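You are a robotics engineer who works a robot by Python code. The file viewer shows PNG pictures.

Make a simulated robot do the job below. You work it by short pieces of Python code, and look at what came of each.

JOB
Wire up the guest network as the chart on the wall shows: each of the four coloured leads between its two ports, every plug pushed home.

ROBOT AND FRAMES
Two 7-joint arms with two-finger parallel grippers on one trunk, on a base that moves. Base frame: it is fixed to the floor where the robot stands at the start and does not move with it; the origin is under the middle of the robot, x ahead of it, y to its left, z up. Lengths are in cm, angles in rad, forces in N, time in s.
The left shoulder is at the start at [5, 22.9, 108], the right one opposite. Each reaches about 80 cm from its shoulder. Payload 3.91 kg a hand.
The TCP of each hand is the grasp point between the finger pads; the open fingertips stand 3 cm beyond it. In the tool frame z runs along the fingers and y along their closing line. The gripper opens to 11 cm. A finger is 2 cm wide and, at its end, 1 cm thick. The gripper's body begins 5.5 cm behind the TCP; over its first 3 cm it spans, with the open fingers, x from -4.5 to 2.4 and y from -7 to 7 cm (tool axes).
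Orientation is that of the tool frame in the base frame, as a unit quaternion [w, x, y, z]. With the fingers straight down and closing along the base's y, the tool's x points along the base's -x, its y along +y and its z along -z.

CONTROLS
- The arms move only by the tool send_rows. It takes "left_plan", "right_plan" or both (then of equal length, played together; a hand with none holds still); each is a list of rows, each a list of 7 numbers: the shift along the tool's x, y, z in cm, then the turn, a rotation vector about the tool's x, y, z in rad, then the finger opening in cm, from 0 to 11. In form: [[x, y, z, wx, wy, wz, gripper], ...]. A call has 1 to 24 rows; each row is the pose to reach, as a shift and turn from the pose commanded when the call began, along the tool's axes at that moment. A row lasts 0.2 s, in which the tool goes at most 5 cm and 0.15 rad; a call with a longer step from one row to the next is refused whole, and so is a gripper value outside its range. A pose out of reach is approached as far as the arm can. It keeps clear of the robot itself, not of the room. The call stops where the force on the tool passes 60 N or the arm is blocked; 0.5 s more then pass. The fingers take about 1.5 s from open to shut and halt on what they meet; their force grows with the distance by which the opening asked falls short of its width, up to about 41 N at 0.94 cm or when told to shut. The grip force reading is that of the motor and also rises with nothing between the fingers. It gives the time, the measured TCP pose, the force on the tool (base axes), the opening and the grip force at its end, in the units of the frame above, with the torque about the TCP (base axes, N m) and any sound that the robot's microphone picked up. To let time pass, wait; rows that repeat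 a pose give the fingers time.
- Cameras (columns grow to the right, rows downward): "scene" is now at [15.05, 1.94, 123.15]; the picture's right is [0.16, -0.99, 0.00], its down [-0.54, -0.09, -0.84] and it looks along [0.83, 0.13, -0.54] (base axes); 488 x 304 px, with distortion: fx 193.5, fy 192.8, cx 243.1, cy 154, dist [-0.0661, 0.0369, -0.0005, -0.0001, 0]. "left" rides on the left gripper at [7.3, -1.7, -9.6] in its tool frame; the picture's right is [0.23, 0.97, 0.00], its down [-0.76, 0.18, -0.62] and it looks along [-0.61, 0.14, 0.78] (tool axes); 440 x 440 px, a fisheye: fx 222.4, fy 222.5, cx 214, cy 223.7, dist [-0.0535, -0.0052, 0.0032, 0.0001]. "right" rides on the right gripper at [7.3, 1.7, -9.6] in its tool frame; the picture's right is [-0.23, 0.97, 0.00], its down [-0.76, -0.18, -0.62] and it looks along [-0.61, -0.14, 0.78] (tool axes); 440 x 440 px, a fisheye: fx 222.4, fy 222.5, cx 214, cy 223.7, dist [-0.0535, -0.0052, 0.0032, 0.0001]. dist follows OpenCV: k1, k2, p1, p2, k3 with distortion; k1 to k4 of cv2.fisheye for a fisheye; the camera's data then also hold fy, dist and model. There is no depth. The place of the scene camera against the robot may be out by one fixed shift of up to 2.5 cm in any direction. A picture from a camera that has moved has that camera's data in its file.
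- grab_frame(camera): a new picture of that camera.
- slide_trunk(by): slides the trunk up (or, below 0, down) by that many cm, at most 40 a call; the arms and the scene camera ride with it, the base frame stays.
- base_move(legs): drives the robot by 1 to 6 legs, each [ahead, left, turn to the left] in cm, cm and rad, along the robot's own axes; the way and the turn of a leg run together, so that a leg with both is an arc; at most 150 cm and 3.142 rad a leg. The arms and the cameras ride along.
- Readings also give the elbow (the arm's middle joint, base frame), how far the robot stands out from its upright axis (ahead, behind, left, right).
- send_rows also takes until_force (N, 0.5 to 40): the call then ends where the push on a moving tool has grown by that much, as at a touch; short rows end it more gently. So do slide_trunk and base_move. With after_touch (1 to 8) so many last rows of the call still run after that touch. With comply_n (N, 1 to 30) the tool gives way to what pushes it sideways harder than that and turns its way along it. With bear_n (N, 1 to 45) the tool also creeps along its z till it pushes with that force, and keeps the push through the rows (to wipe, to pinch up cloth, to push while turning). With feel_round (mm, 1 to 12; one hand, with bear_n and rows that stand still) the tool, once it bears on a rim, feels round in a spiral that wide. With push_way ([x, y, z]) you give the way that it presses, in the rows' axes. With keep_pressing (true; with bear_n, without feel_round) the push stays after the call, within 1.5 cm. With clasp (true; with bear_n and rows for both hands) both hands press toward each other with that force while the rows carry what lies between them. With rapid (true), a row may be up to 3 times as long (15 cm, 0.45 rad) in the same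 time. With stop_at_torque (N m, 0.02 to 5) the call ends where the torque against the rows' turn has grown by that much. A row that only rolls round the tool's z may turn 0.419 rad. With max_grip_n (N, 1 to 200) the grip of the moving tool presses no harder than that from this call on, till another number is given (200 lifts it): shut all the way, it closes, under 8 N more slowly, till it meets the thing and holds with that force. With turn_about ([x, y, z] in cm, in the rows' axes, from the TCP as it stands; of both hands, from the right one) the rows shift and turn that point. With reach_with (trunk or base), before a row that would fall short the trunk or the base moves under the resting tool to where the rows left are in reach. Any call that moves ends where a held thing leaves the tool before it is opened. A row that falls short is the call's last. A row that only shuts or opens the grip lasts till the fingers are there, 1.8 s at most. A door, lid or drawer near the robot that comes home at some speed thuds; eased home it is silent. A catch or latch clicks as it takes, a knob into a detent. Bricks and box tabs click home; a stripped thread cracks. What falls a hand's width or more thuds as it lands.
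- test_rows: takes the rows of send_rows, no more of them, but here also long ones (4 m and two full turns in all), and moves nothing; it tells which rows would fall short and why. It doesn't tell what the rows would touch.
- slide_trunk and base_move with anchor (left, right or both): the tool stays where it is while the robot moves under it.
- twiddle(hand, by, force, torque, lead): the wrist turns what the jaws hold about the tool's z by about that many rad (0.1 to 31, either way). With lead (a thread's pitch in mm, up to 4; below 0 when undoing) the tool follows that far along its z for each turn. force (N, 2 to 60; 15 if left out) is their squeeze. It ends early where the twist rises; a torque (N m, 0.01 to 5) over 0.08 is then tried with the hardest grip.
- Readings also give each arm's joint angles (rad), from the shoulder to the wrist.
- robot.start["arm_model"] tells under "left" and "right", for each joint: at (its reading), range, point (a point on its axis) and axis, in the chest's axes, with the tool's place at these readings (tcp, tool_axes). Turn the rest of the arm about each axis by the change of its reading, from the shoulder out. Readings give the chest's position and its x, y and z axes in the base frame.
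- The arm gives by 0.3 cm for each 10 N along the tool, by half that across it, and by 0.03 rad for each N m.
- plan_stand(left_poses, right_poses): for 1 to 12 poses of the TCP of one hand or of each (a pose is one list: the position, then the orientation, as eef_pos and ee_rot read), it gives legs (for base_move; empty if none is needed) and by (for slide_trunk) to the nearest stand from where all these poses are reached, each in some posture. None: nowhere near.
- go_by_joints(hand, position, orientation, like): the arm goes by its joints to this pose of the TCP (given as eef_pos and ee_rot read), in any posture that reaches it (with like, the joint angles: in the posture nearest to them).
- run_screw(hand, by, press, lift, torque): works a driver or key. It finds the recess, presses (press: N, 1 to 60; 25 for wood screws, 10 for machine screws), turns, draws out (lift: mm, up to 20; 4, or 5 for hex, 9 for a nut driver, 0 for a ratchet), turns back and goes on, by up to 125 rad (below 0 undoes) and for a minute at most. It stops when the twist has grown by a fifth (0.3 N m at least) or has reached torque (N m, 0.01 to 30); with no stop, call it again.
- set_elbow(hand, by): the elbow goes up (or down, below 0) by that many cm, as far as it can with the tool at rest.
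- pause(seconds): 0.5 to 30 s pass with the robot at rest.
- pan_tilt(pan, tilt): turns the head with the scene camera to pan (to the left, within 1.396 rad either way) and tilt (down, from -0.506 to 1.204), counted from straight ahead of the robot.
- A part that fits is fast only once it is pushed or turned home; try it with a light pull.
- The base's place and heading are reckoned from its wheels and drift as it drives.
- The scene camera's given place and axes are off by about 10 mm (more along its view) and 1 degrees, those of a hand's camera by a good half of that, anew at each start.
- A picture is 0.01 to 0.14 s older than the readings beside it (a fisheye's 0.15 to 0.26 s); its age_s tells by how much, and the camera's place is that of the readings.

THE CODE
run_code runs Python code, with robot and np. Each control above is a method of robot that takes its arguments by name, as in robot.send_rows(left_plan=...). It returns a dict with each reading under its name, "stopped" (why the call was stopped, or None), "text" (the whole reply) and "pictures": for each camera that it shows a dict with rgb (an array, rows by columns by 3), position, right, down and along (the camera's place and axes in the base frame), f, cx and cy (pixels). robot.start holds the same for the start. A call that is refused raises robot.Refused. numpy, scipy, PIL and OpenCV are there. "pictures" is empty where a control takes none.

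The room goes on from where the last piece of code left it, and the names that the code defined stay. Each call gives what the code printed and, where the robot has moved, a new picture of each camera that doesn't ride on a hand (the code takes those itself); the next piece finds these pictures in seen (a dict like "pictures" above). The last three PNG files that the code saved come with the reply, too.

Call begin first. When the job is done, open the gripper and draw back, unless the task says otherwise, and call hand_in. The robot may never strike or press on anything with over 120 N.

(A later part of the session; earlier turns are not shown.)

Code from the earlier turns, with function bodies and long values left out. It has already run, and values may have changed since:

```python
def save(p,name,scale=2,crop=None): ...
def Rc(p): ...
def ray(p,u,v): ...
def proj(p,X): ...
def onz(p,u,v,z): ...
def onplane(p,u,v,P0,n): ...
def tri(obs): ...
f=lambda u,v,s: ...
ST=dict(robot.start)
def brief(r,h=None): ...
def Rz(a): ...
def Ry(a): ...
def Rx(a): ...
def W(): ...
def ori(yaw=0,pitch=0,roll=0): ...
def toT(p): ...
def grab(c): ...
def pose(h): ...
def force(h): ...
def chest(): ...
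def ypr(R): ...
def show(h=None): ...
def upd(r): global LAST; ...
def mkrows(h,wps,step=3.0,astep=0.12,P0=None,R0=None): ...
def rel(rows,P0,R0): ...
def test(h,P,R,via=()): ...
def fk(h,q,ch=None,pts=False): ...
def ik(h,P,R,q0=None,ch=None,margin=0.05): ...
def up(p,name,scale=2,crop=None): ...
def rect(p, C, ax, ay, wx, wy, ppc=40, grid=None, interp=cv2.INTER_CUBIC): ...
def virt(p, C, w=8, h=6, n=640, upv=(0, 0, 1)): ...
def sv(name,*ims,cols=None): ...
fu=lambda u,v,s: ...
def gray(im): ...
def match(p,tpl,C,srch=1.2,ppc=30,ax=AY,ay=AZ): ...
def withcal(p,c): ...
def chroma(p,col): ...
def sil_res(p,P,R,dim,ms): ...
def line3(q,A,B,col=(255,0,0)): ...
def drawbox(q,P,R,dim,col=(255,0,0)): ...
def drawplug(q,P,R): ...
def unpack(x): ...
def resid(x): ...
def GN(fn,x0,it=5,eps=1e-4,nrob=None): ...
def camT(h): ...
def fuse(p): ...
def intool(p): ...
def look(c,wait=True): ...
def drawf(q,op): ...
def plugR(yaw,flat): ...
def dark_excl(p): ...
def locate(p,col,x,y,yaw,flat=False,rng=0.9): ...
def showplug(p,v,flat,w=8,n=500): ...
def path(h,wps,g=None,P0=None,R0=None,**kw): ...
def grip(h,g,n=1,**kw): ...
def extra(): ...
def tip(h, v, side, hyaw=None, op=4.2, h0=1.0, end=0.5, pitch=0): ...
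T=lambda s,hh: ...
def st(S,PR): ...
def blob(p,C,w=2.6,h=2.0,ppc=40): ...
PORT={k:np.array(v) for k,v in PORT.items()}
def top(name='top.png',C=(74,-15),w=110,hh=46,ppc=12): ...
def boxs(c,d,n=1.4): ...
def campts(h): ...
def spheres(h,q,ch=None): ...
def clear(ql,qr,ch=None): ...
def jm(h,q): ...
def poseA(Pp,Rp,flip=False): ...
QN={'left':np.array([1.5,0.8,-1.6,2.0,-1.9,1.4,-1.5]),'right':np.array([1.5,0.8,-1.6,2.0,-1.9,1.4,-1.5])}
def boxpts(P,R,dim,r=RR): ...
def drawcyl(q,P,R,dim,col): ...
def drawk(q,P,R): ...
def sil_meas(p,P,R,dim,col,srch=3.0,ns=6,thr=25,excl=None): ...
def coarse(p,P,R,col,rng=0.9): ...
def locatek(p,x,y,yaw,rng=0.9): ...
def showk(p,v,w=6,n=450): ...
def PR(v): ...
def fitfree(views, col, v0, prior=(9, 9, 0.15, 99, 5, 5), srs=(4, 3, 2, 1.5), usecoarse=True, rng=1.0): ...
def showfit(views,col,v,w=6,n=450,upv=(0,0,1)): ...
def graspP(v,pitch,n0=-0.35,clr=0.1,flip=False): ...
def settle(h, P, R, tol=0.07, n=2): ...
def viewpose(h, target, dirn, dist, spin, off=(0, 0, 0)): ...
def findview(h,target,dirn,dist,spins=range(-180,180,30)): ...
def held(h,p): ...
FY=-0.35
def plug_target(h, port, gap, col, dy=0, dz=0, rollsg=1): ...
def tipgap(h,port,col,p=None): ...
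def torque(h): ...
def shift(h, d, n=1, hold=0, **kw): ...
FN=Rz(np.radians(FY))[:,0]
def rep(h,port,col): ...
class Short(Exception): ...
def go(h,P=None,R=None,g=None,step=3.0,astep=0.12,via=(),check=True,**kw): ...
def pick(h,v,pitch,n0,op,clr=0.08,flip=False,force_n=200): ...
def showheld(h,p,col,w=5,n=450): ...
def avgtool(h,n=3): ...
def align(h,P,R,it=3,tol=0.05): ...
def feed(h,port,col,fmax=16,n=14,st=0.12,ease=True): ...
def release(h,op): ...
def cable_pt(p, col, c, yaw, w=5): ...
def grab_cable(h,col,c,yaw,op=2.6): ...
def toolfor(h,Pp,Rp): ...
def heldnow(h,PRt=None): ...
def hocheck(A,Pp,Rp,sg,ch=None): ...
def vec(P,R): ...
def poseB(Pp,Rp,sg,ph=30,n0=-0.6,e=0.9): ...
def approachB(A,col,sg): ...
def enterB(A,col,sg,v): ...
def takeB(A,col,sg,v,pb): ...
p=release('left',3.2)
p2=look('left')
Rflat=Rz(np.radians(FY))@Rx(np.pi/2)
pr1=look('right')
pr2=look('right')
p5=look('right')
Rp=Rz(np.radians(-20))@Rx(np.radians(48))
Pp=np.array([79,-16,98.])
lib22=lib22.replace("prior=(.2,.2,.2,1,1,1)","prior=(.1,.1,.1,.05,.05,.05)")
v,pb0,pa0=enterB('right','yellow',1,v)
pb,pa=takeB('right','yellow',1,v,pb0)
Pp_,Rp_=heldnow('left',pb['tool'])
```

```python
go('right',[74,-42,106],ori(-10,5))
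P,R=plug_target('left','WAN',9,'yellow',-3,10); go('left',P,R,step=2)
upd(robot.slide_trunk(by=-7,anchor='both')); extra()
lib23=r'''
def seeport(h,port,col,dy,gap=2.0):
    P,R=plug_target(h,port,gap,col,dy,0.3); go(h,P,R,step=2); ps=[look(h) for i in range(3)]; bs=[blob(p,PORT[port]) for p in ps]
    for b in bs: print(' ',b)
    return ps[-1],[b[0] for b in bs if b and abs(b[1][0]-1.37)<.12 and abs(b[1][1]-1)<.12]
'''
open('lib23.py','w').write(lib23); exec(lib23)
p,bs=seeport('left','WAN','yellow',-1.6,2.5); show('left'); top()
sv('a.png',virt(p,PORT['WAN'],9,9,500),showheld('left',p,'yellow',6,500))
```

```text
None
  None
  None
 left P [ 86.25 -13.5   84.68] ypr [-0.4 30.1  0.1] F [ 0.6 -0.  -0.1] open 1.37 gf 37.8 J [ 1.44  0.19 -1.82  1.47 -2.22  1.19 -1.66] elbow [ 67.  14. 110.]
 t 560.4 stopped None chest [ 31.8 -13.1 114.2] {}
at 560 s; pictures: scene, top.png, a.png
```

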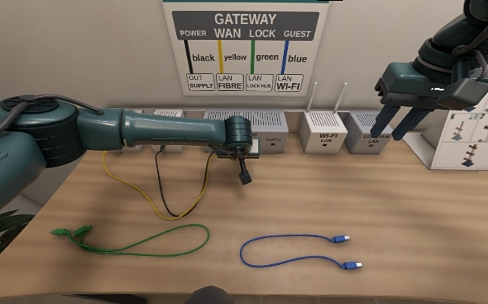

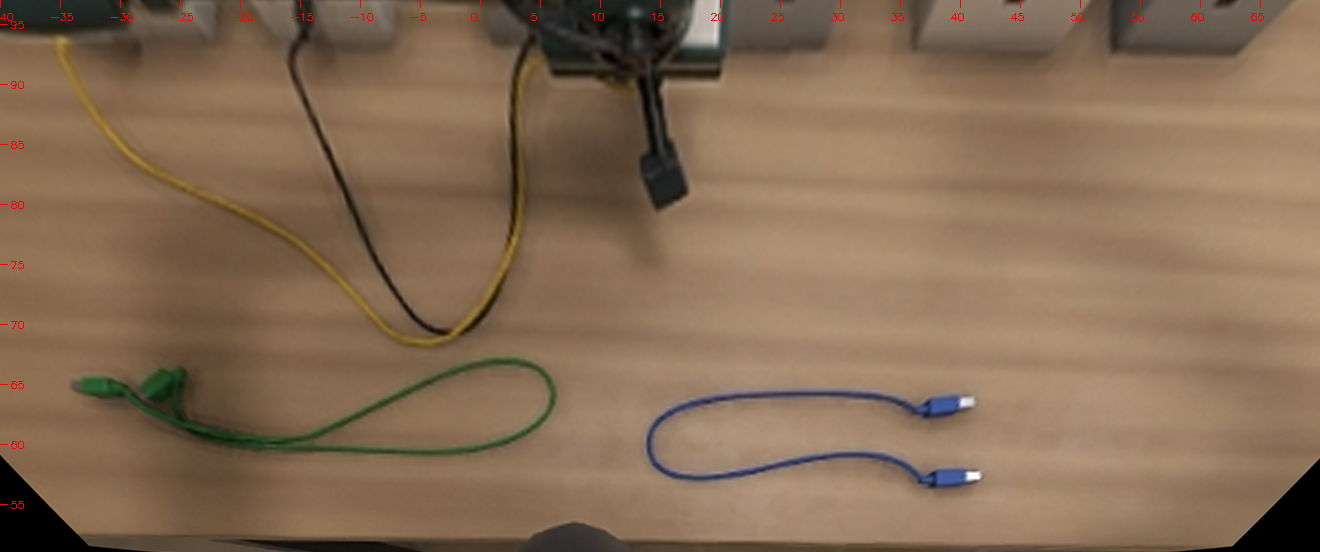

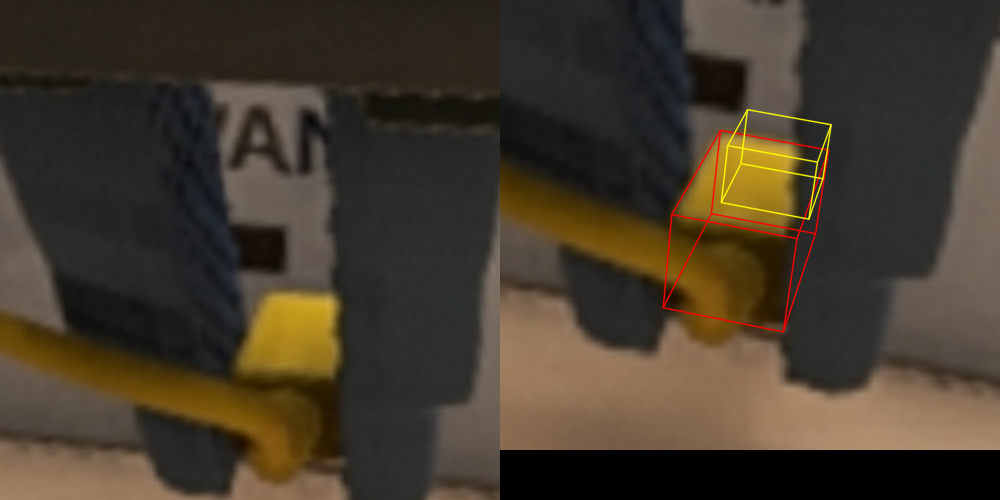

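```python
lib23=lib23.replace("blob(p,PORT[port])","blob(p,PORT[port],1.9,1.6)"); exec(lib23); open('lib23.py','w').write(lib23)
p,bs=seeport('left','WAN','yellow',-1.1,2.5)
if bs: PORT['WAN']=0.3*PORT['WAN']+0.7*np.mean(bs,0)
print(PORT['WAN'])
P,R=plug_target('left','WAN',0.7,'yellow'); go('left',P,R,step=1.5); p1=align('left',P,R); print(tipgap('left','WAN','yellow',p1))
shift('left',FN*1.5,n=14,until_force=5); p2=rep('left','WAN','yellow')
sv('a.png',*[virt(x,PORT['WAN'],7,7,440) for x in(p,p1,p2)])
```

```text
None
  (array([ 92.93 , -11.802,  82.755]), (np.float64(1.35), np.float64(0.95)))
  (array([ 92.93 , -11.799,  82.759]), (np.float64(1.35), np.float64(0.95)))
[ 92.93  -11.804  82.743]
 aligned [ 0.05  0.01 -0.01] [-0.1  0.1 -0.2]
[-0.749 -0.021  0.01 ]
STOP stopped in row 13 (left hand): the force on the tool changed by as much as was asked; the commanded pose now lies on the row's line, as far along as t
 tip [ 0.23 -0.07  0.07] F [0.7 1.3 1.8] T [ 0.04 -0.09  0.12] open 1.37
at 574 s; pictures: scene, a.png
```

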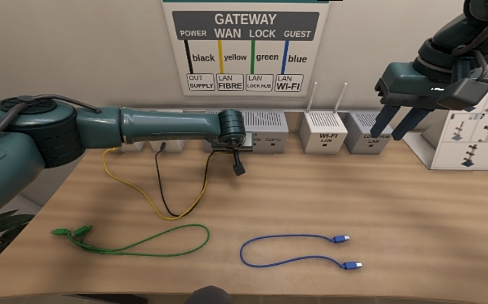

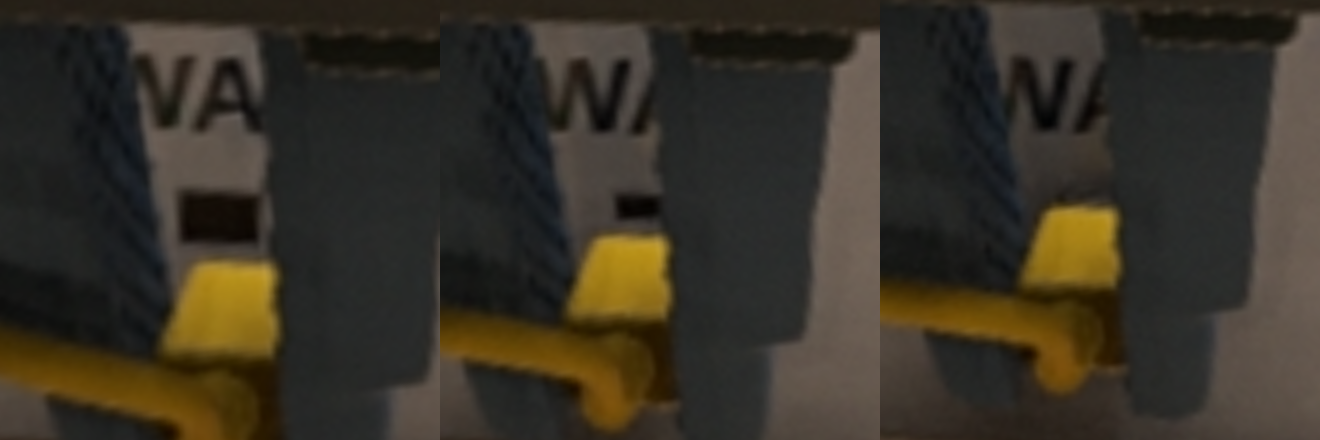

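```python
shift('left',[0,.06,.05],1,1); rep('left','WAN','yellow')
p,sn=feed('left','WAN','yellow',fmax=6,n=6)
if tipgap('left','WAN','yellow',p)[0]>0.55: p,sn=feed('left','WAN','yellow',fmax=17)
sv('a.png',virt(p,PORT['WAN'],7,7,500))
```

```text
tip [ 0.24 -0.12 -0.02] F [-0.1  0.7  1. ] T [ 0.01 -0.03  0.05] open 1.37
 tip [ 0.24 -0.1  -0.03] F [-2.3  1.5  2.6] T [-0.01 -0.06  0.05] open 1.37
 tip [ 0.24 -0.03 -0.04] F [-4.3  1.   0.6] T [0.01 0.03 0.05] open 1.37
 tip [ 0.4  -0.11  0.02] F [-2.5  2.   1.6] T [-0.    0.02  0.11] open 1.37
 tip [ 0.54 -0.02  0.09] F [-5.6  1.5  0.8] T [0.02 0.02 0.08] open 1.37
 tip [ 0.56 -0.01  0.08] F [-6.7  1.6  2.1] T [0.04 0.08 0.06] open 1.37
 tip [ 0.6  -0.05  0.01] F [-7.3  2.   1. ] T [0.05 0.07 0.08] open 1.37
 tip [ 0.58 -0.15  0.01] F [-9.7  0.1 -0.5] T [-0.02  0.17  0.04] open 1.37
 tip [ 0.84 -0.07  0.07] F [-11.3   1.4   0.2] T [0.03 0.18 0.09] open 1.37
 tip [ 0.8  -0.03 -0.  ] F [-11.2   1.2   1.6] T [0.04 0.16 0.03] open 1.37
  > heard: snap
 tip [ 1.07 -0.08  0.07] F [-9.3  0.8  2.4] T [0.01 0.1  0.  ] open 1.37
 tip [ 1.09 -0.07  0.1 ] F [-8.3  0.6 -0.7] T [-0.    0.18  0.  ] open 1.37
 tip [ 1.11 -0.07  0.09] F [-9.7  1.9  0.5] T [0.02 0.15 0.03] open 1.37
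 tip [ 1.07 -0.05  0.14] F [-14.2   2.3   0. ] T [0.01 0.18 0.05] open 1.37
 tip [ 1.07 -0.05  0.14] F [-16.    3.1   0.3] T [0.05 0.2  0.05] open 1.37
 tip [ 1.14 -0.1   0.1 ] F [-18.4   1.    1.4] T [0.05 0.23 0.07] open 1.37
at 591 s; pictures: scene, a.png
```

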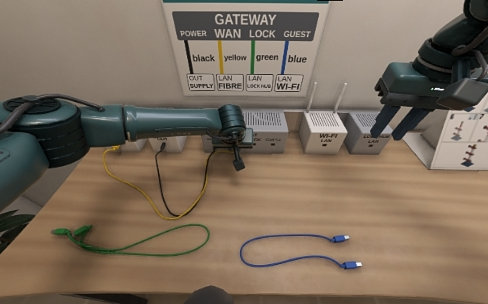

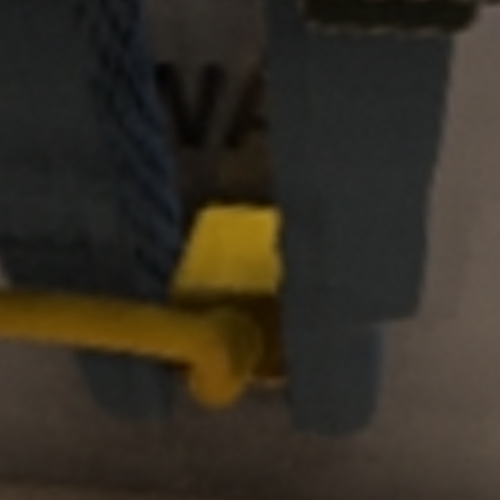

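```python
p=release('left',3.2); shift('left',[-0.3,0,5.5],4); go('left',[76,8,100],ori(0,15),via=[([85,-10,95],ori(0,28))])
go('right',[83,-21,88],ori(40,30),g=10); p2=look('right'); show('right')
Pp=PORT['WAN']-FN*1.25
v=fitfree([p2],'yellow',np.r_[Pp,FY,0,90],prior=(.5,.03,.03,1,1,1),usecoarse=False)
sv('a.png',virt(p,PORT['WAN'],7,7,440),virt(p2,Pp,7,7,440),drawplug(virt(p2,Pp,7,7,440),Pp,Rflat))
go('right',[72,-45,102],ori(-10,5)); go('left',[68,22,100],ori(0,5)); top()
```

```text
before opening F [-3.3 -2.8  0.5]
 right P [ 82.92 -21.18  88.08] ypr [40.1 30.1 -0.1] F [0.3 0.2 0.3] open 10.00 gf 0.1 J [ 1.19  0.66 -1.4   1.81 -2.11  1.1  -2.66] elbow [ 61. -54. 105.]
 t 601.7 stopped None chest [ 31.9 -13.2 114.1] {}
  fit [ 91.6  -11.81  82.72  -0.31  -0.11  89.89] sd [0.05 0.03 0.02 0.94 0.86 0.96] n 14 med 0.24
at 606 s; pictures: scene, a.png, top.png
```

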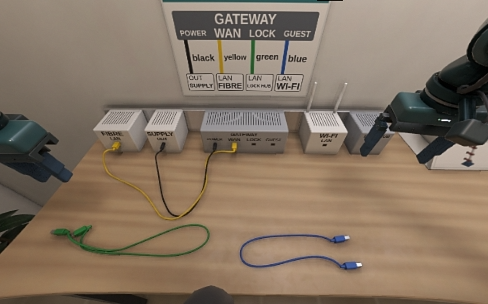

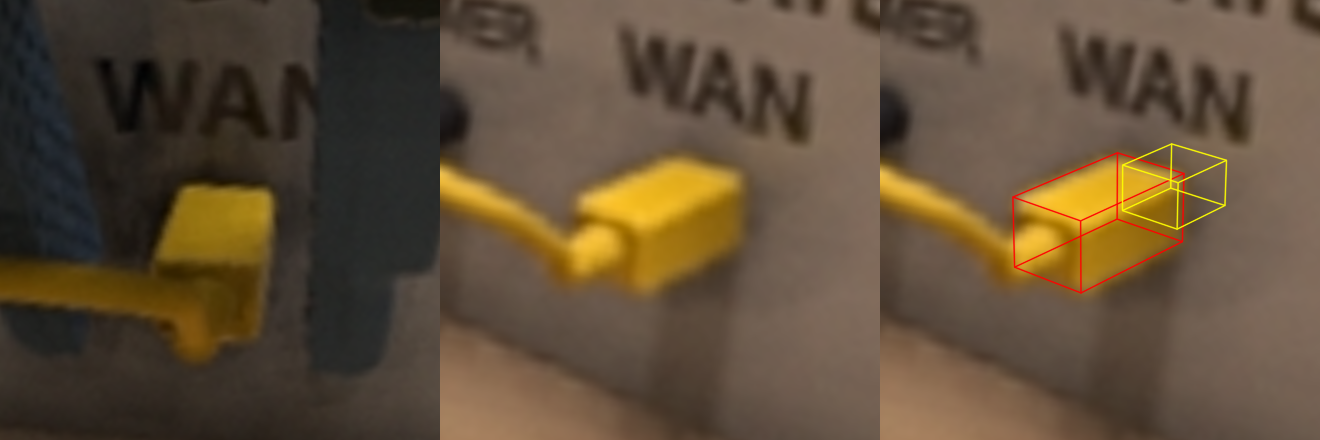

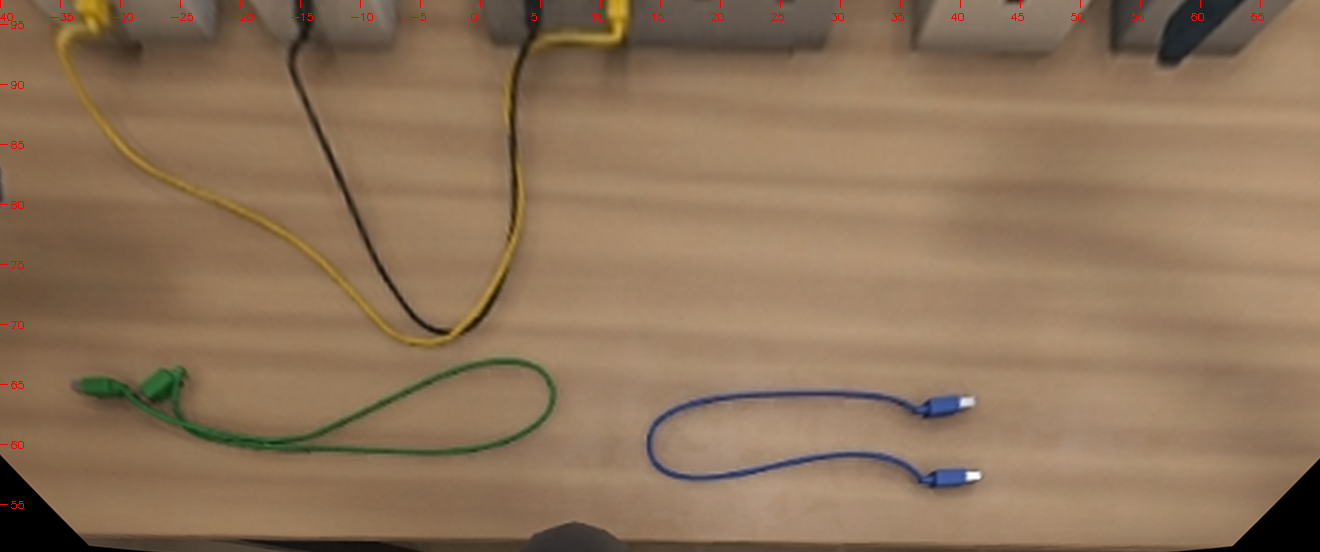

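```python
c,C=chest()
for dz in(0,-5):
  for P in([63.3,-40.8,81.1],[57.4,-41.5,81.1]):
    q,e=ik('left',np.array(P),ori(-84,0),QN['left'],(c+[0,0,dz],C)); print(dz,P,q.round(2),round(e,2))
go('right',[68,-66,104],ori(-20,5)); show()
print(test('left',[62,-39,85],ori(-84,0),via=[([70,-10,95],ori(-20,0))]))
print(test('left',[57.4,-41.5,81.1],ori(-84,0),via=[([70,-10,95],ori(-20,0)),([62,-39,85],ori(-84,0))]))
q,e=ik('left',np.array([63.3,-40.8,81.1]),ori(-84,0),QN['left']); print(clear(q,np.array(ST['right_joint angles'])))
```

```text
0 [63.3, -40.8, 81.1] [ 1.11 -0.35 -1.62  1.26 -2.05  1.35 -2.95] 5.87
0 [57.4, -41.5, 81.1] [ 0.96 -0.35 -1.57  1.38 -2.19  1.44 -2.91] 6.4
-5 [63.3, -40.8, 81.1] [ 1.24 -0.35 -1.58  1.3  -1.92  1.4  -2.95] 5.79
-5 [57.4, -41.5, 81.1] [ 1.15 -0.35 -1.57  1.44 -2.    1.44 -2.84] 6.62
 left P [67.99 22.11 99.85] ypr [-0.5  5.  -0.2] F [-0.3 -0.5  0.5] open 3.18 gf 0.0 J [ 1.73  1.44 -1.58  2.15 -1.52  1.62 -2.43] elbow [ 43.  40. 115.]
 right P [ 68.24 -66.08 104.01] ypr [-20.    4.8   0.5] F [ 0.6 -0.4  0.5] open 10.00 gf 0.1 J [ 1.36  1.61 -1.09  1.72 -1.56  1.76 -2.69] elbow [ 38. -67. 115.]
 t 608.1 stopped None chest [ 31.9 -13.2 114.1] {}
left hand would fall short: row 2 (row 2: joint 2 at its end (1 is at the shoulder); short by 5.1 cm and 0.175 rad; no clear posture reaches the last pose from here; it does with the base -7.1 cm ahead and -7.1 to the left; it does with the tool turned by [-0.227, -0.122, 0.0] rad about the base axes; with reach_with the robot looks for a place from which the rows are in reach)
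left hand would fall short: row 2, 3 (row 2: joint 2 at its end (1 is at the shoulder); short by 5.1 cm and 0.175 rad; no clear posture reaches the last pose from here; it does with the base 0.0 cm ahead and -10.0 to the left; it does with the tool turned by [-0.454, -0.244, 0.0] rad about the base axes; with reach_with the robot looks for a place from which the rows are in reach)
(np.float64(17.503198861844968), np.float64(7.899152236909131))
at 608 s; pictures: scene
```

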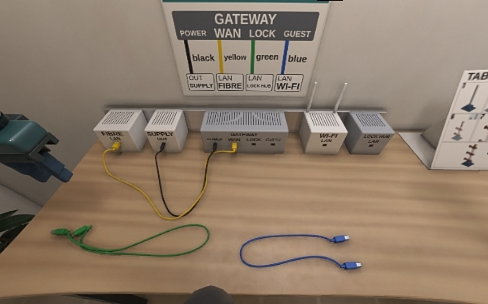

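```python
go('right',[70,-48,102],ori(-10,5)); go('left',[68,16,102],ori(0,5))
upd(robot.base_move(legs=[[0,-15,0]],until_force=15)); extra(); show(); print(ST['robot x, y, heading'])
VP=[]
for P,o in [([81,-21,87],(10,35,0)),([80,-27,88],(25,35,0)),([81,-35,87],(0,35,0)),([81,-42,86.5],(0,35,0)),([81,-50,87],(10,35,0)),([81,-57,86.5],(0,35,0)),([80,-63,87],(20,35,0))]:
    go('right',P,ori(*o),g=11); VP+= [look('right'),look('right')]
OLD={k:v.copy() for k,v in PORT.items()}
for k in('LOCK','GUEST','WIFI','HUB'):
    ob=[(p,blob(p,PORT[k],3.2,2.0)) for p in VP if np.linalg.norm(p['position']-PORT[k])<33]; ob=[(p,b[0]) for p,b in ob if b and abs(b[1][0]-1.38)<.15 and abs(b[1][1]-1)<.15]
    if len(ob)>2: print(k,len(ob),tri([(p,*proj(p,x)[0]) for p,x in ob])[0],np.mean([x for p,x in ob],0),np.std([x for p,x in ob],0),'old',PORT[k])
    else: print(k,ob)
```

```text
left P [ 68.18   1.17 102.21] ypr [0.3 4.9 0.2] F [ 1.  -0.1  0.2] open 3.18 gf 0.1 J [ 1.74  1.27 -1.53  2.21 -1.48  1.66 -2.2 ] elbow [ 48.  24. 117.]
 right P [ 69.67 -62.98 102.19] ypr [-9.8  4.9 -0.5] F [-0.9  0.1 -0.8] open 10.00 gf 0.0 J [ 1.33  1.36 -1.08  2.11 -1.56  1.77 -2.24] elbow [ 45. -81. 114.]
 t 614.5 stopped None chest [ 32.1 -28.2 114.7] {}
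[40.32, -14.1, 0.393]
LOCK 8 [ 92.833 -18.181  82.702] [ 92.89  -18.147  82.682] [0.    0.06  0.039] old [ 92.89 -18.2   82.71]
GUEST 6 [ 92.786 -24.585  82.675] [ 92.85  -24.568  82.652] [0.    0.049 0.038] old [ 92.85 -24.58  82.69]
WIFI 10 [ 92.707 -42.035  82.636] [ 92.6   -42.009  82.675] [0.    0.046 0.046] old [ 92.6  -41.97  82.69]
HUB 4 [ 92.29  -58.067  82.691] [ 92.5   -58.045  82.618] [0.    0.044 0.002] old [ 92.5  -58.07  82.65]
at 632 s; pictures: scene
```

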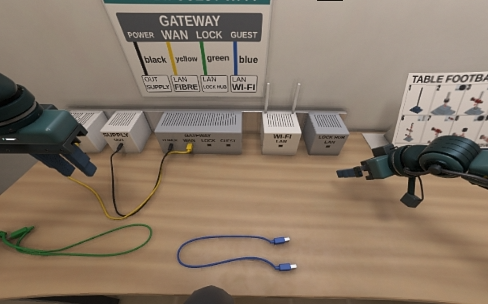

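```python
PORT['LOCK']=np.array([92.86,-18.17,82.7]); PORT['GUEST']=np.array([92.82,-24.57,82.68]); PORT['WIFI']=np.array([92.65,-42.0,82.66]); PORT['HUB']=np.array([92.5,-58.06,82.64])
go('right',[72,-72,102],ori(0,10),g=4)
go('left',[66,-25,93],ori(-30,0),g=4.5); go('left',[62,-38,85.5],ori(-45,0)); p1=look('left')
go('left',[62.5,-39.5,85],ori(-84,0)); p2=look('left'); show('left')
v=fitfree([p2,p1],'blue',[63,-38.4,78.7,-84,0,0],prior=(9,9,.05,99,.1,5)); sv('a.png',*showfit([p2,p1],'blue',v,8,500))
```

```text
left P [ 62.34 -39.52  84.74] ypr [-84.1   0.1   0.1] F [-0.3 -0.1  0.1] open 4.50 gf 0.0 J [ 1.43 -0.11 -1.79  1.66 -1.74  1.38 -2.81] elbow [ 67. -10. 110.]
 t 640.8 stopped None chest [ 32.  -28.  114.6] {}
  fit [ 63.07 -38.48  78.62 -82.63  -0.     0.87] sd [0.02 0.02 0.04 0.81 0.1  1.06] n 34 med 0.26
at 641 s; pictures: scene, a.png
```

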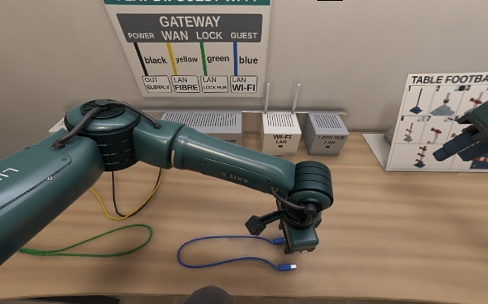

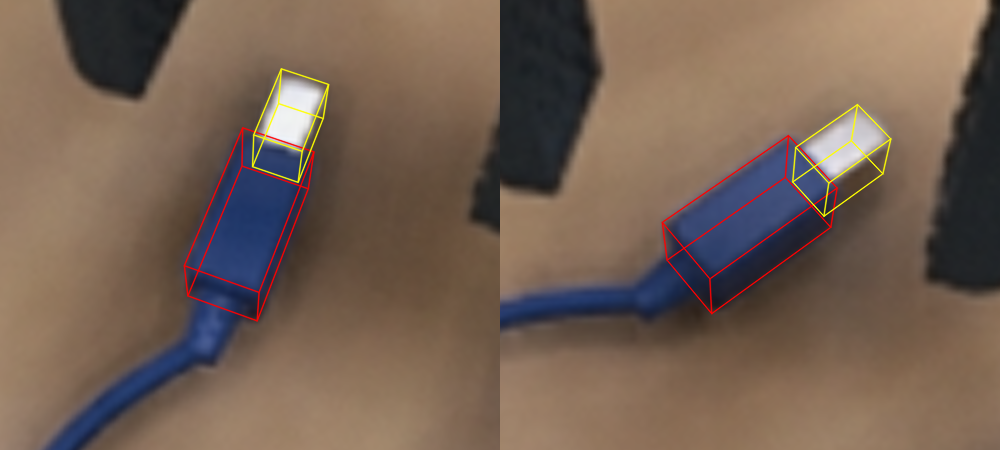

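```python
v[4]=0; v[5]=0; v[2]=78.68
p3,p4=pick('left',v,0,2.38,2.4)
shift('left',[1,0,5],4); p5=look('left')
Rp=Rz(np.radians(20))@Rx(np.radians(-48)); Pp=np.array([78,-26,94.]); hocheck('left',Pp,Rp,-1)
go('left',*toolfor('left',[74,-33,90],Rz(np.radians(-30))),step=2)
go('left',*toolfor('left',Pp,Rp),step=2); S=look('scene')
go('right',[72,-50,104],ori(10,20))
v,pb,pa=approachB('left','blue',-1); show()
sv('a.png',showheld('left',p5,'blue',7,440),*showfit([pb,pa],'blue',v,8,440)); save(S,'s.png',2)
```

```text
at [0.08 0.07 0.06] [ 0.3 -0.4 -0.6]
 left P [ 63.55 -40.8   81.21] ypr [-82.7  -0.3   0.1] F [ 0.2 -0.8  0.6] open 0.67 gf 40.6 J [ 1.36 -0.16 -1.85  1.52 -1.77  1.33 -2.85] elbow [ 66. -12. 108.]
 t 647.8 stopped None chest [ 32.  -28.  114.6] {}
 in hand [ 2.31 -0.1   2.47] [-1.     0.002 -0.005]
[ 78. -26.  94.] err 0.0 clear [ 3.3 16. ] jm 0.62 0.52 [ 1.2  0.8 -1.4  1.9 -1.6  0.8 -1.8] [ 1.3  0.7 -1.5  2.  -1.9  0.7 -2. ]
 expected [ 77.98 -26.04  93.99  19.77  -0.12 -47.7 ]
  fit [ 77.86 -26.1   93.99  20.19   0.47 -48.58] sd [0.03 0.01 0.01 0.8  0.91 0.76] n 26 med 0.05
 left P [ 79.54 -23.62  95.66] ypr [ 19.9  -0.7 -47.6] F [ 0.5 -0.1  0.1] open 0.67 gf 41.6 J [ 1.24  0.78 -1.37  1.89 -1.65  0.78 -1.78] elbow [ 59.  15. 108.]
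 right P [ 75.8  -30.29  97.53] ypr [19.7 37.9 42.2] F [-0.9 -1.1  0. ] open 4.52 gf 0.1 J [ 1.15  0.78 -1.26  2.06 -1.85  0.84 -2.05] elbow [ 59. -71. 106.]
 t 664.1 stopped None chest [ 31.9 -28.1 115.1] {}
at 664 s; pictures: scene, a.png, s.png
```

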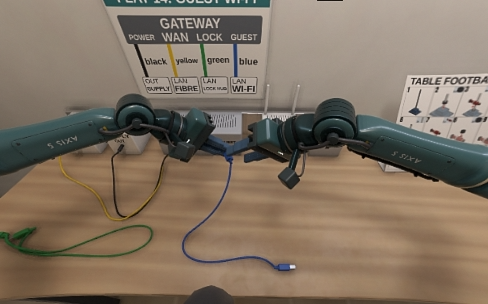

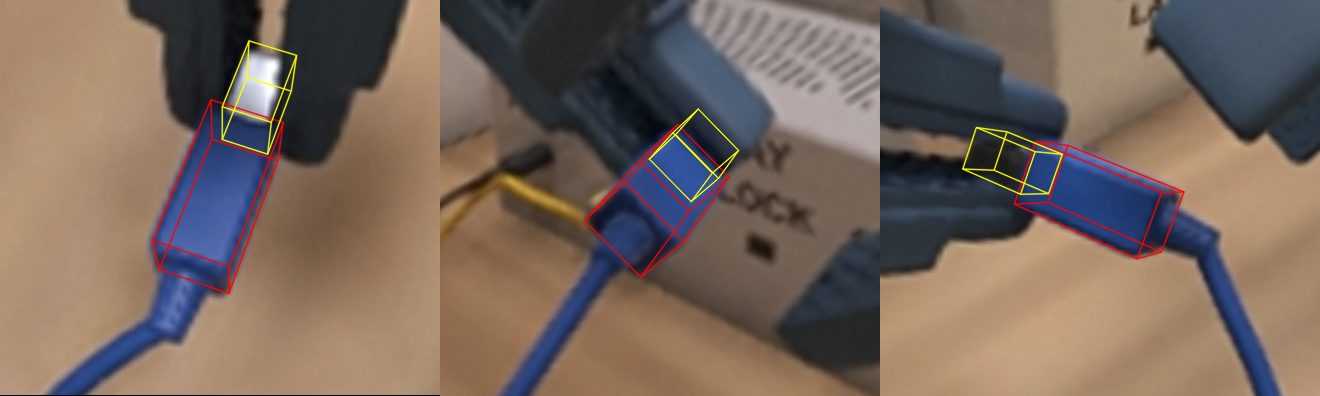

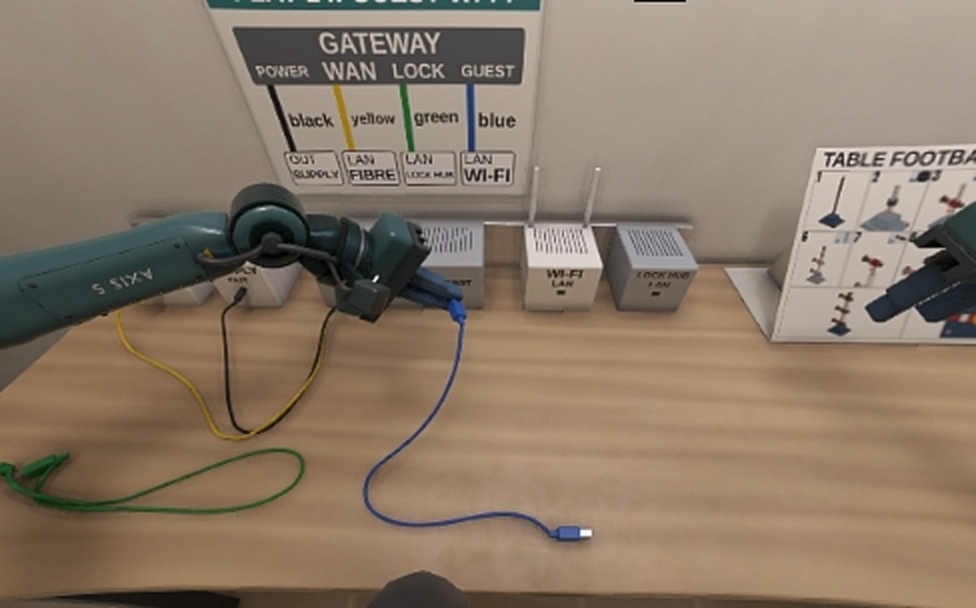

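```python
v,pb0,pa0=enterB('left','blue',-1,v)
pb,pa=takeB('left','blue',-1,v,pb0)
Pp_,Rp_=heldnow('right',pb['tool'])
go('left',[72,0,106],ori(10,5))
P,R=plug_target('right','GUEST',9,'blue',-2,8); go('right',P,R,step=2)
p,bs=seeport('right','GUEST','blue',0.85,2.5); show('right')
sv('a.png',*showfit([pb0],'blue',v,7,440),showheld('right',pb,'blue',7,440),drawplug(virt(pa,Pp_,7,6.3,440),Pp_,Rp_),virt(p,PORT['GUEST'],7,6.3,440),showheld('right',p,'blue',6,440),cols=3)
```

```text
fit [ 77.75 -26.02  93.99  20.19   0.47 -48.58] sd [0.06 0.05 0.05 0.05 0.05 0.05] n 12 med 0.07
 B error (tool axes) [ 0.2   0.03 -0.09] [0.1 0.1 0.1] [ 0.9  0.6 -0.6]
  fit [ 77.68 -26.04  93.97  20.18   0.47 -48.58] sd [0.06 0.05 0.05 0.05 0.05 0.05] n 13 med 0.14
 B error (tool axes) [ 0.04 -0.02  0.  ] [0.1 0.  0.1] [-0.5 -0.1 -0.3]
 in B [-0.48 -0.02  2.4 ] [-0.866 -0.002  0.5  ]
 left P [ 79.55 -23.7   95.49] ypr [ 19.7  -0.4 -47.6] F [0.2 0.6 0.4] open 0.67 gf 40.0 J [ 1.24  0.78 -1.37  1.89 -1.65  0.78 -1.78] elbow [ 59.  15. 108.]
 right P [ 76.62 -27.75  95.26] ypr [20.7 38.5 41.4] F [ 0.8 -0.1  0. ] open 1.44 gf 8.5 J [ 1.12  0.69 -1.3   2.   -1.94  0.82 -2.03] elbow [ 60. -69. 105.]
 t 672.5 stopped None chest [ 31.9 -28.1 115.1] {}
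 left P [ 79.55 -23.7   95.49] ypr [ 19.7  -0.4 -47.6] F [-0.1  0.8  0.1] open 2.98 gf 0.1 J [ 1.24  0.78 -1.37  1.89 -1.65  0.78 -1.78] elbow [ 59.  15. 108.]
 right P [ 76.61 -27.72  95.26] ypr [20.8 38.5 41.4] F [-0.4 -0.6  0.1] open 1.35 gf 36.8 J [ 1.12  0.69 -1.3   2.   -1.94  0.82 -2.03] elbow [ 60. -69. 105.]
 t 674.5 stopped None chest [ 31.9 -28.1 115.1] {}
  None
  None
  None
 right P [ 86.41 -23.73  84.89] ypr [-0.4 29.9  0.1] F [-0.3  0.4  0. ] open 1.35 gf 36.2 J [ 1.27  0.08 -1.62  1.33 -2.37  1.31 -1.74] elbow [ 67. -52. 106.]
 t 685.4 stopped None chest [ 31.9 -28.2 115.6] {}
at 685 s; pictures: scene, a.png
```

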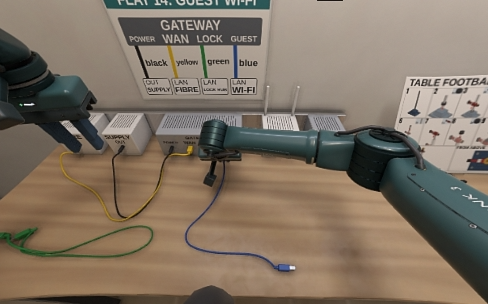

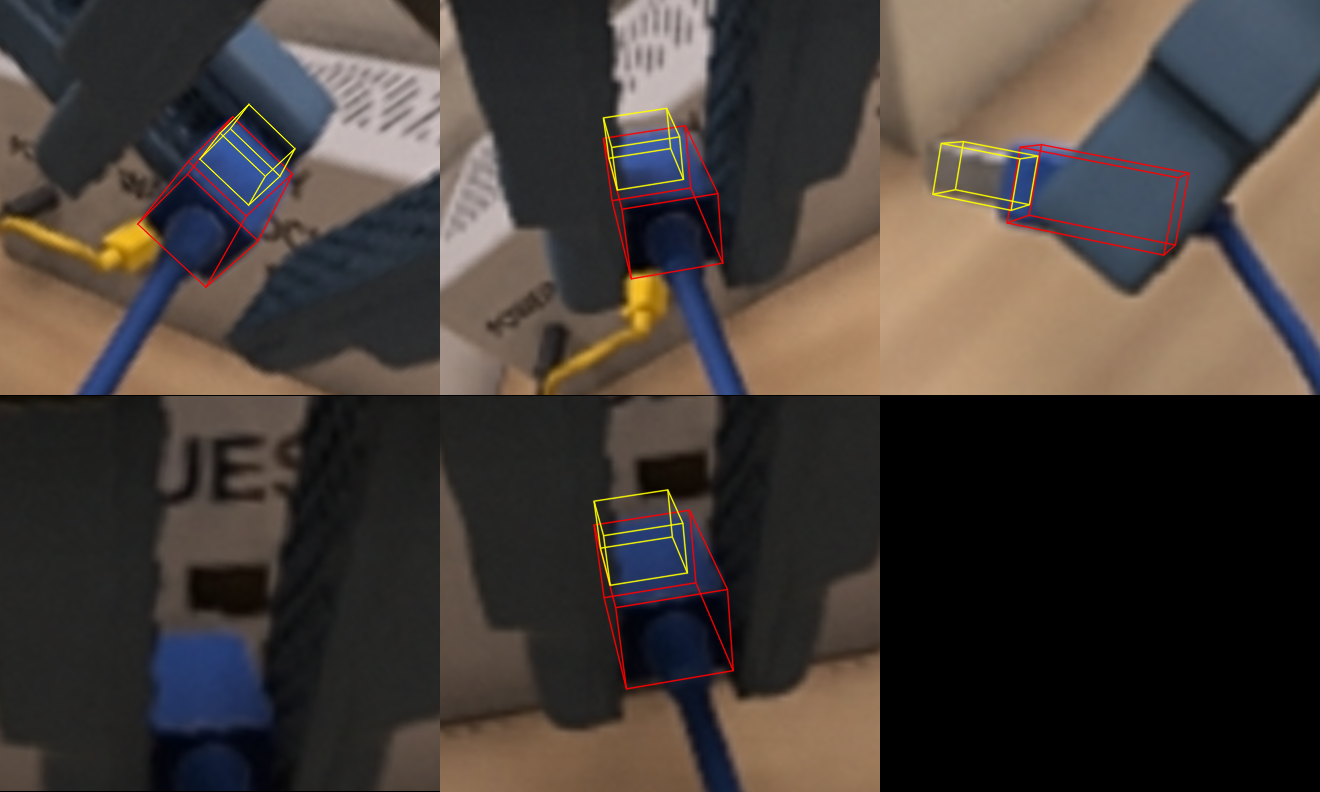

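```python
lib24=r'''
def insert(h,port,col,bs):
    if bs: PORT[port]=0.4*PORT[port]+0.6*np.mean(bs,0)
    print(PORT[port])
    P,R=plug_target(h,port,0.8,col); go(h,P,R,step=1.5); p1=align(h,P,R); print(tipgap(h,port,col,p1))
    shift(h,FN*1.5,n=14,until_force=5); p=rep(h,port,col); sn=False
    F=force(h); shift(h,np.array([0,F[1],F[2]])*0.025,1,1); rep(h,port,col)
    p,sn=feed(h,port,col,fmax=6,n=7)
    if tipgap(h,port,col,p)[0]>0.5:
        p,sn2=feed(h,port,col,fmax=17); sn=sn or sn2
    print('snapped',sn); return p1,p,sn
'''
open('lib24.py','w').write(lib24); exec(lib24)
p0,bs=seeport('right','GUEST','blue',0.55,2.5)
p1,p,sn=insert('right','GUEST','blue',bs)
sv('a.png',*[virt(x,PORT['GUEST'],7,7,440) for x in(p0,p1,p)])
```

```text
(array([ 92.82 , -24.57 ,  82.709]), (np.float64(1.35), np.float64(0.95)))
  (array([ 92.82 , -24.581,  82.703]), (np.float64(1.35), np.float64(0.95)))
  (array([ 92.82 , -24.569,  82.705]), (np.float64(1.35), np.float64(0.95)))
[ 92.82  -24.572  82.695]
 aligned [ 0.01 -0.04  0.05] [-0.  -0.  -0.2]
[-0.812  0.028 -0.051]
STOP stopped in row 13 (right hand): the force on the tool changed by as much as was asked; the commanded pose now lies on the row's line, as far along as 
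 tip [ 0.39 -0.12  0.1 ] F [ 3.3 -0.1  3. ] T [-0.01 -0.15  0.01] open 1.35
 tip [ 0.39 -0.12  0.1 ] F [ 2.4 -0.2  1.8] T [ 0.01 -0.17  0.02] open 1.35
 tip [ 0.41 -0.    0.09] F [ 1.2 -0.8  0.8] T [-0.03 -0.03  0.  ] open 1.35
 tip [ 0.39 -0.14  0.1 ] F [-2.4 -0.   0.7] T [-0.    0.02 -0.07] open 1.35
 tip [ 0.44 -0.1   0.03] F [-4.3 -0.5  1.7] T [ 0.01  0.04 -0.04] open 1.35
 tip [ 0.46 -0.12  0.02] F [-4.7 -0.8  2. ] T [ 0.    0.   -0.04] open 1.35
 tip [ 0.45 -0.07  0.05] F [-6.6 -1.4  0.7] T [-0.01  0.08 -0.05] open 1.35
snapped False
at 704 s; pictures: scene, a.png
```

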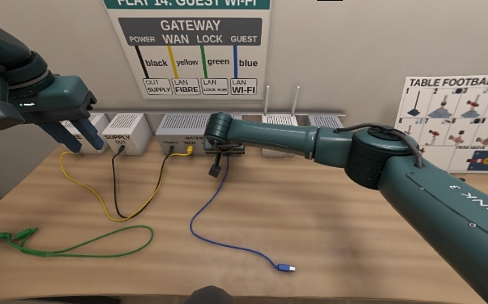

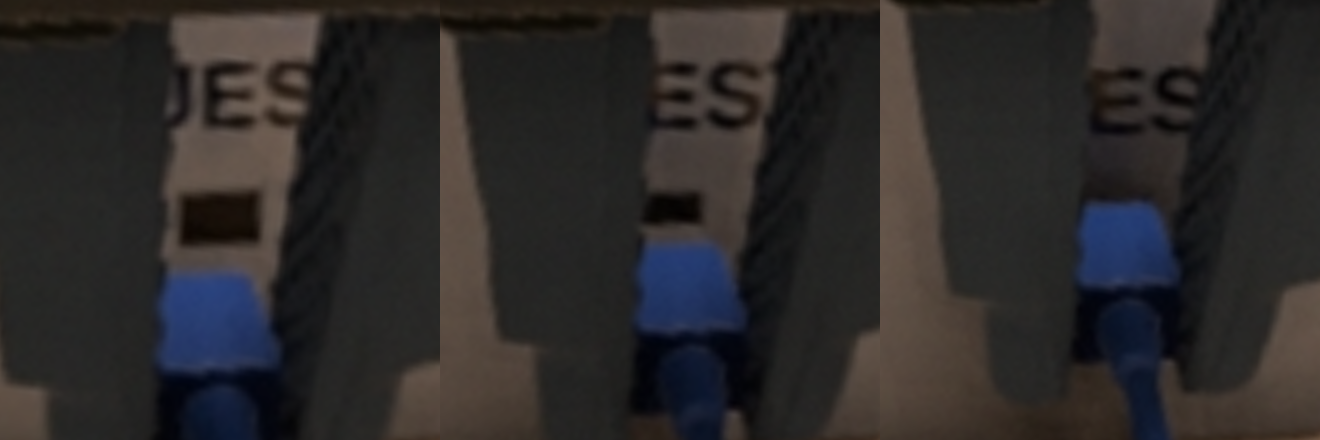

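```python
p,sn=feed('right','GUEST','blue',fmax=17); print(sn)
sv('a.png',virt(p,PORT['GUEST'],7,7,440))
```

```text
tip [ 0.58 -0.09  0.15] F [-7.6 -0.8 -0.6] T [-0.02  0.14 -0.02] open 1.35
 tip [ 0.56 -0.07  0.08] F [-8.8 -1.6  1.2] T [-0.05  0.16 -0.05] open 1.35
 tip [ 0.66 -0.13  0.14] F [-9.9 -1.1  1.2] T [-0.02  0.19  0.  ] open 1.35
 tip [ 0.71 -0.03  0.08] F [-12.7  -2.3   1.2] T [-0.03  0.22 -0.1 ] open 1.35
  > heard: snap
 tip [ 1.05  0.04 -0.  ] F [-8.7 -0.6  0.1] T [-0.04  0.15 -0.03] open 1.35
 tip [1.07 0.07 0.09] F [-8.5  0.2 -0.1] T [-0.    0.15 -0.03] open 1.35
 tip [1.08 0.07 0.08] F [-10.4  -0.6   1.1] T [0.03 0.18 0.01] open 1.35
 tip [ 1.11 -0.02  0.12] F [-12.8  -1.2   0.7] T [ 0.    0.19 -0.05] open 1.35
 tip [ 1.11 -0.02  0.12] F [-15.1  -2.1   1.3] T [-0.02  0.19 -0.05] open 1.35
 tip [ 1.07 -0.03  0.15] F [-20.6  -3.    2.5] T [-0.06  0.25 -0.12] open 1.35
True
at 714 s; pictures: scene, a.png
```

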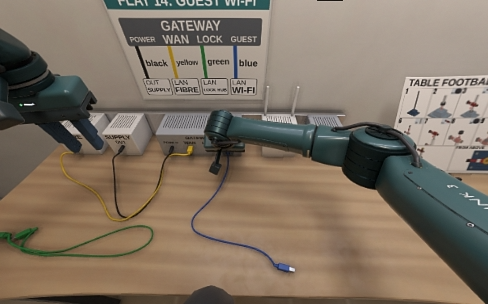

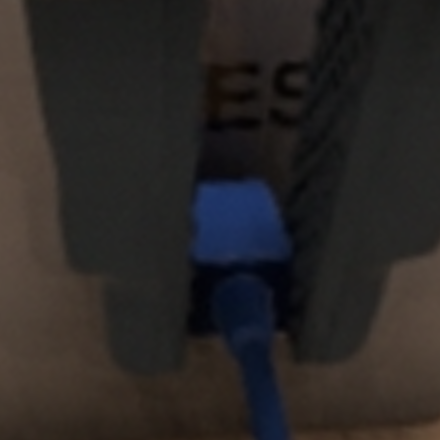

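```python
p=release('right',3.2); shift('right',[-0.3,0,5.5],4); go('right',[83,-33,88],ori(40,30),g=10,via=[([86,-27,91],ori(10,30))]); p2=look('right')
Pp=PORT['GUEST']-FN*1.25
v=fitfree([p2],'blue',np.r_[Pp,FY,0,90],prior=(.5,.03,.03,1,1,1),usecoarse=False)
sv('a.png',virt(p,PORT['GUEST'],7,7,440),virt(p2,Pp,7,7,440),drawplug(virt(p2,Pp,7,7,440),Pp,Rflat))
go('right',[72,-55,102],ori(-10,5),g=4); top(C=(74,-25))
```

```text
before opening F [-2.1  2.1 -0.3]
  fit [ 91.6  -24.54  82.73  -0.21  -0.06  90.05] sd [0.06 0.03 0.02 0.94 0.89 0.97] n 10 med 0.19
at 724 s; pictures: scene, a.png, top.png
```

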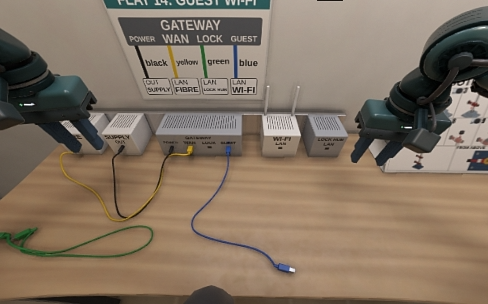

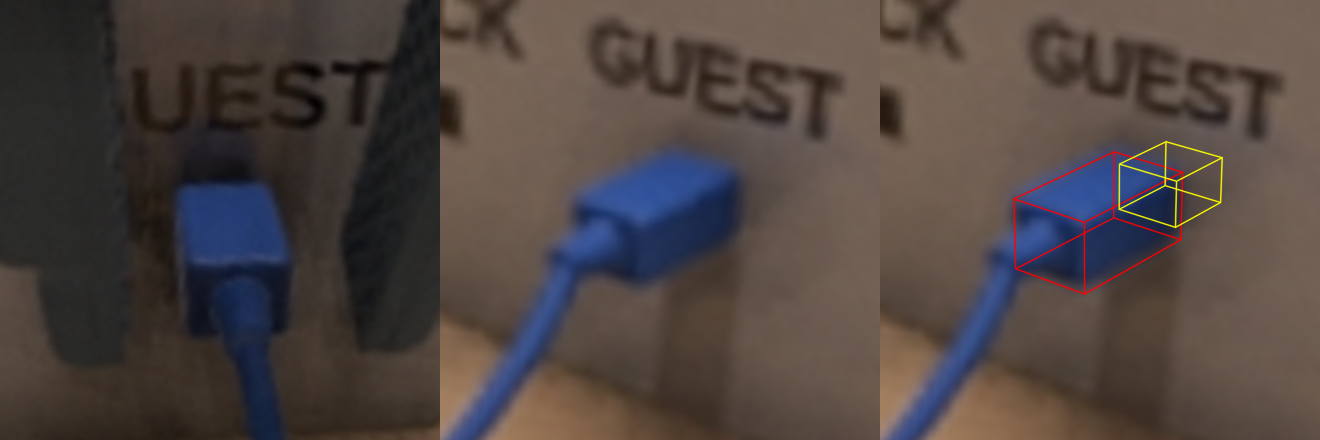

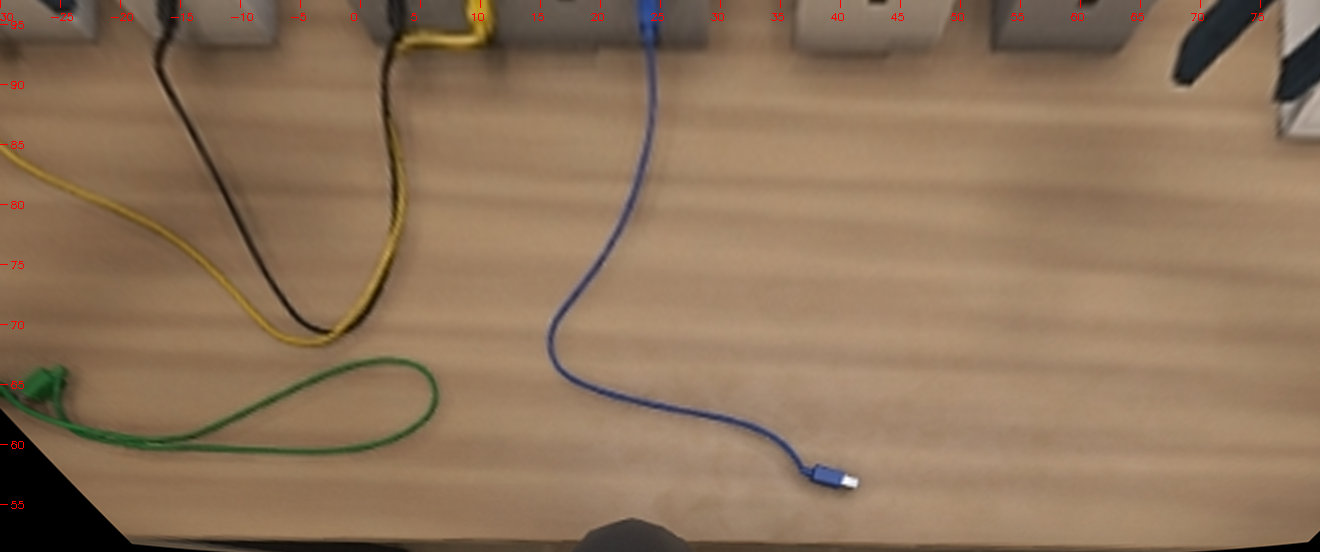

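```python
go('right',[62,-42,90],ori(-60,0),g=4.5); go('right',[58,-39,85],ori(-70,0)); p1=look('right'); go('right',[57.5,-38.5,85],ori(-104,0)); p2=look('right')
v=fitfree([p2,p1],'blue',[57.2,-39,78.7,-104,0,0],prior=(9,9,.05,99,2,10)); sv('a.png',*showfit([p2,p1],'blue',v,8,400))
assert abs(v[5])<8
p3,p4=pick('right',v,0,0,2.8,force_n=20)
shift('right',[1,0,3],3)
go('right',*toolfor('right',[73,-38,81.5],Rz(np.radians(-55))),step=2)
go('right',*toolfor('right',[73,-38,78.78],Rz(np.radians(-55))),step=.5,until_force=4); grip('right',2.8); shift('right',[0,0,4],3); p=look('right')
v=fitfree([p],'blue',[73,-38,78.7,-55,0,0],prior=(9,9,.02,99,.1,10)); sv('b.png',*showfit([p],'blue',v,8,400))
go('right',[72,-66,102],ori(-10,5),via=[([73,-42,92],ori(-40,0))])
```

```text
fit [  57.26  -38.9    78.75 -104.84   -0.13    0.94] sd [0.01 0.02 0.04 0.66 1.89 0.82] n 36 med 0.23
 at [ 0.06 -0.02 -0.04] [-0.4 -0.2  0.5]
 right P [ 57.37 -39.03  81.05] ypr [-104.7   -0.1   -0.4] F [ 0.1 -0.4  0.8] open 1.21 gf 15.9 J [ 1.01  0.69 -1.68  2.3  -2.2   1.53  0.34] elbow [ 58. -69. 102.]
 t 737.6 stopped None chest [ 32.  -28.  116.1] {}
 in hand [-0.   -0.06  2.29] [-1.    -0.004  0.   ]
  fit [ 73.03 -38.15  78.7  -57.64   0.     0.47] sd [0.02 0.02 0.02 0.94 0.1  1.11] n 17 med 0.06
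at 747 s; pictures: scene, a.png, b.png
```

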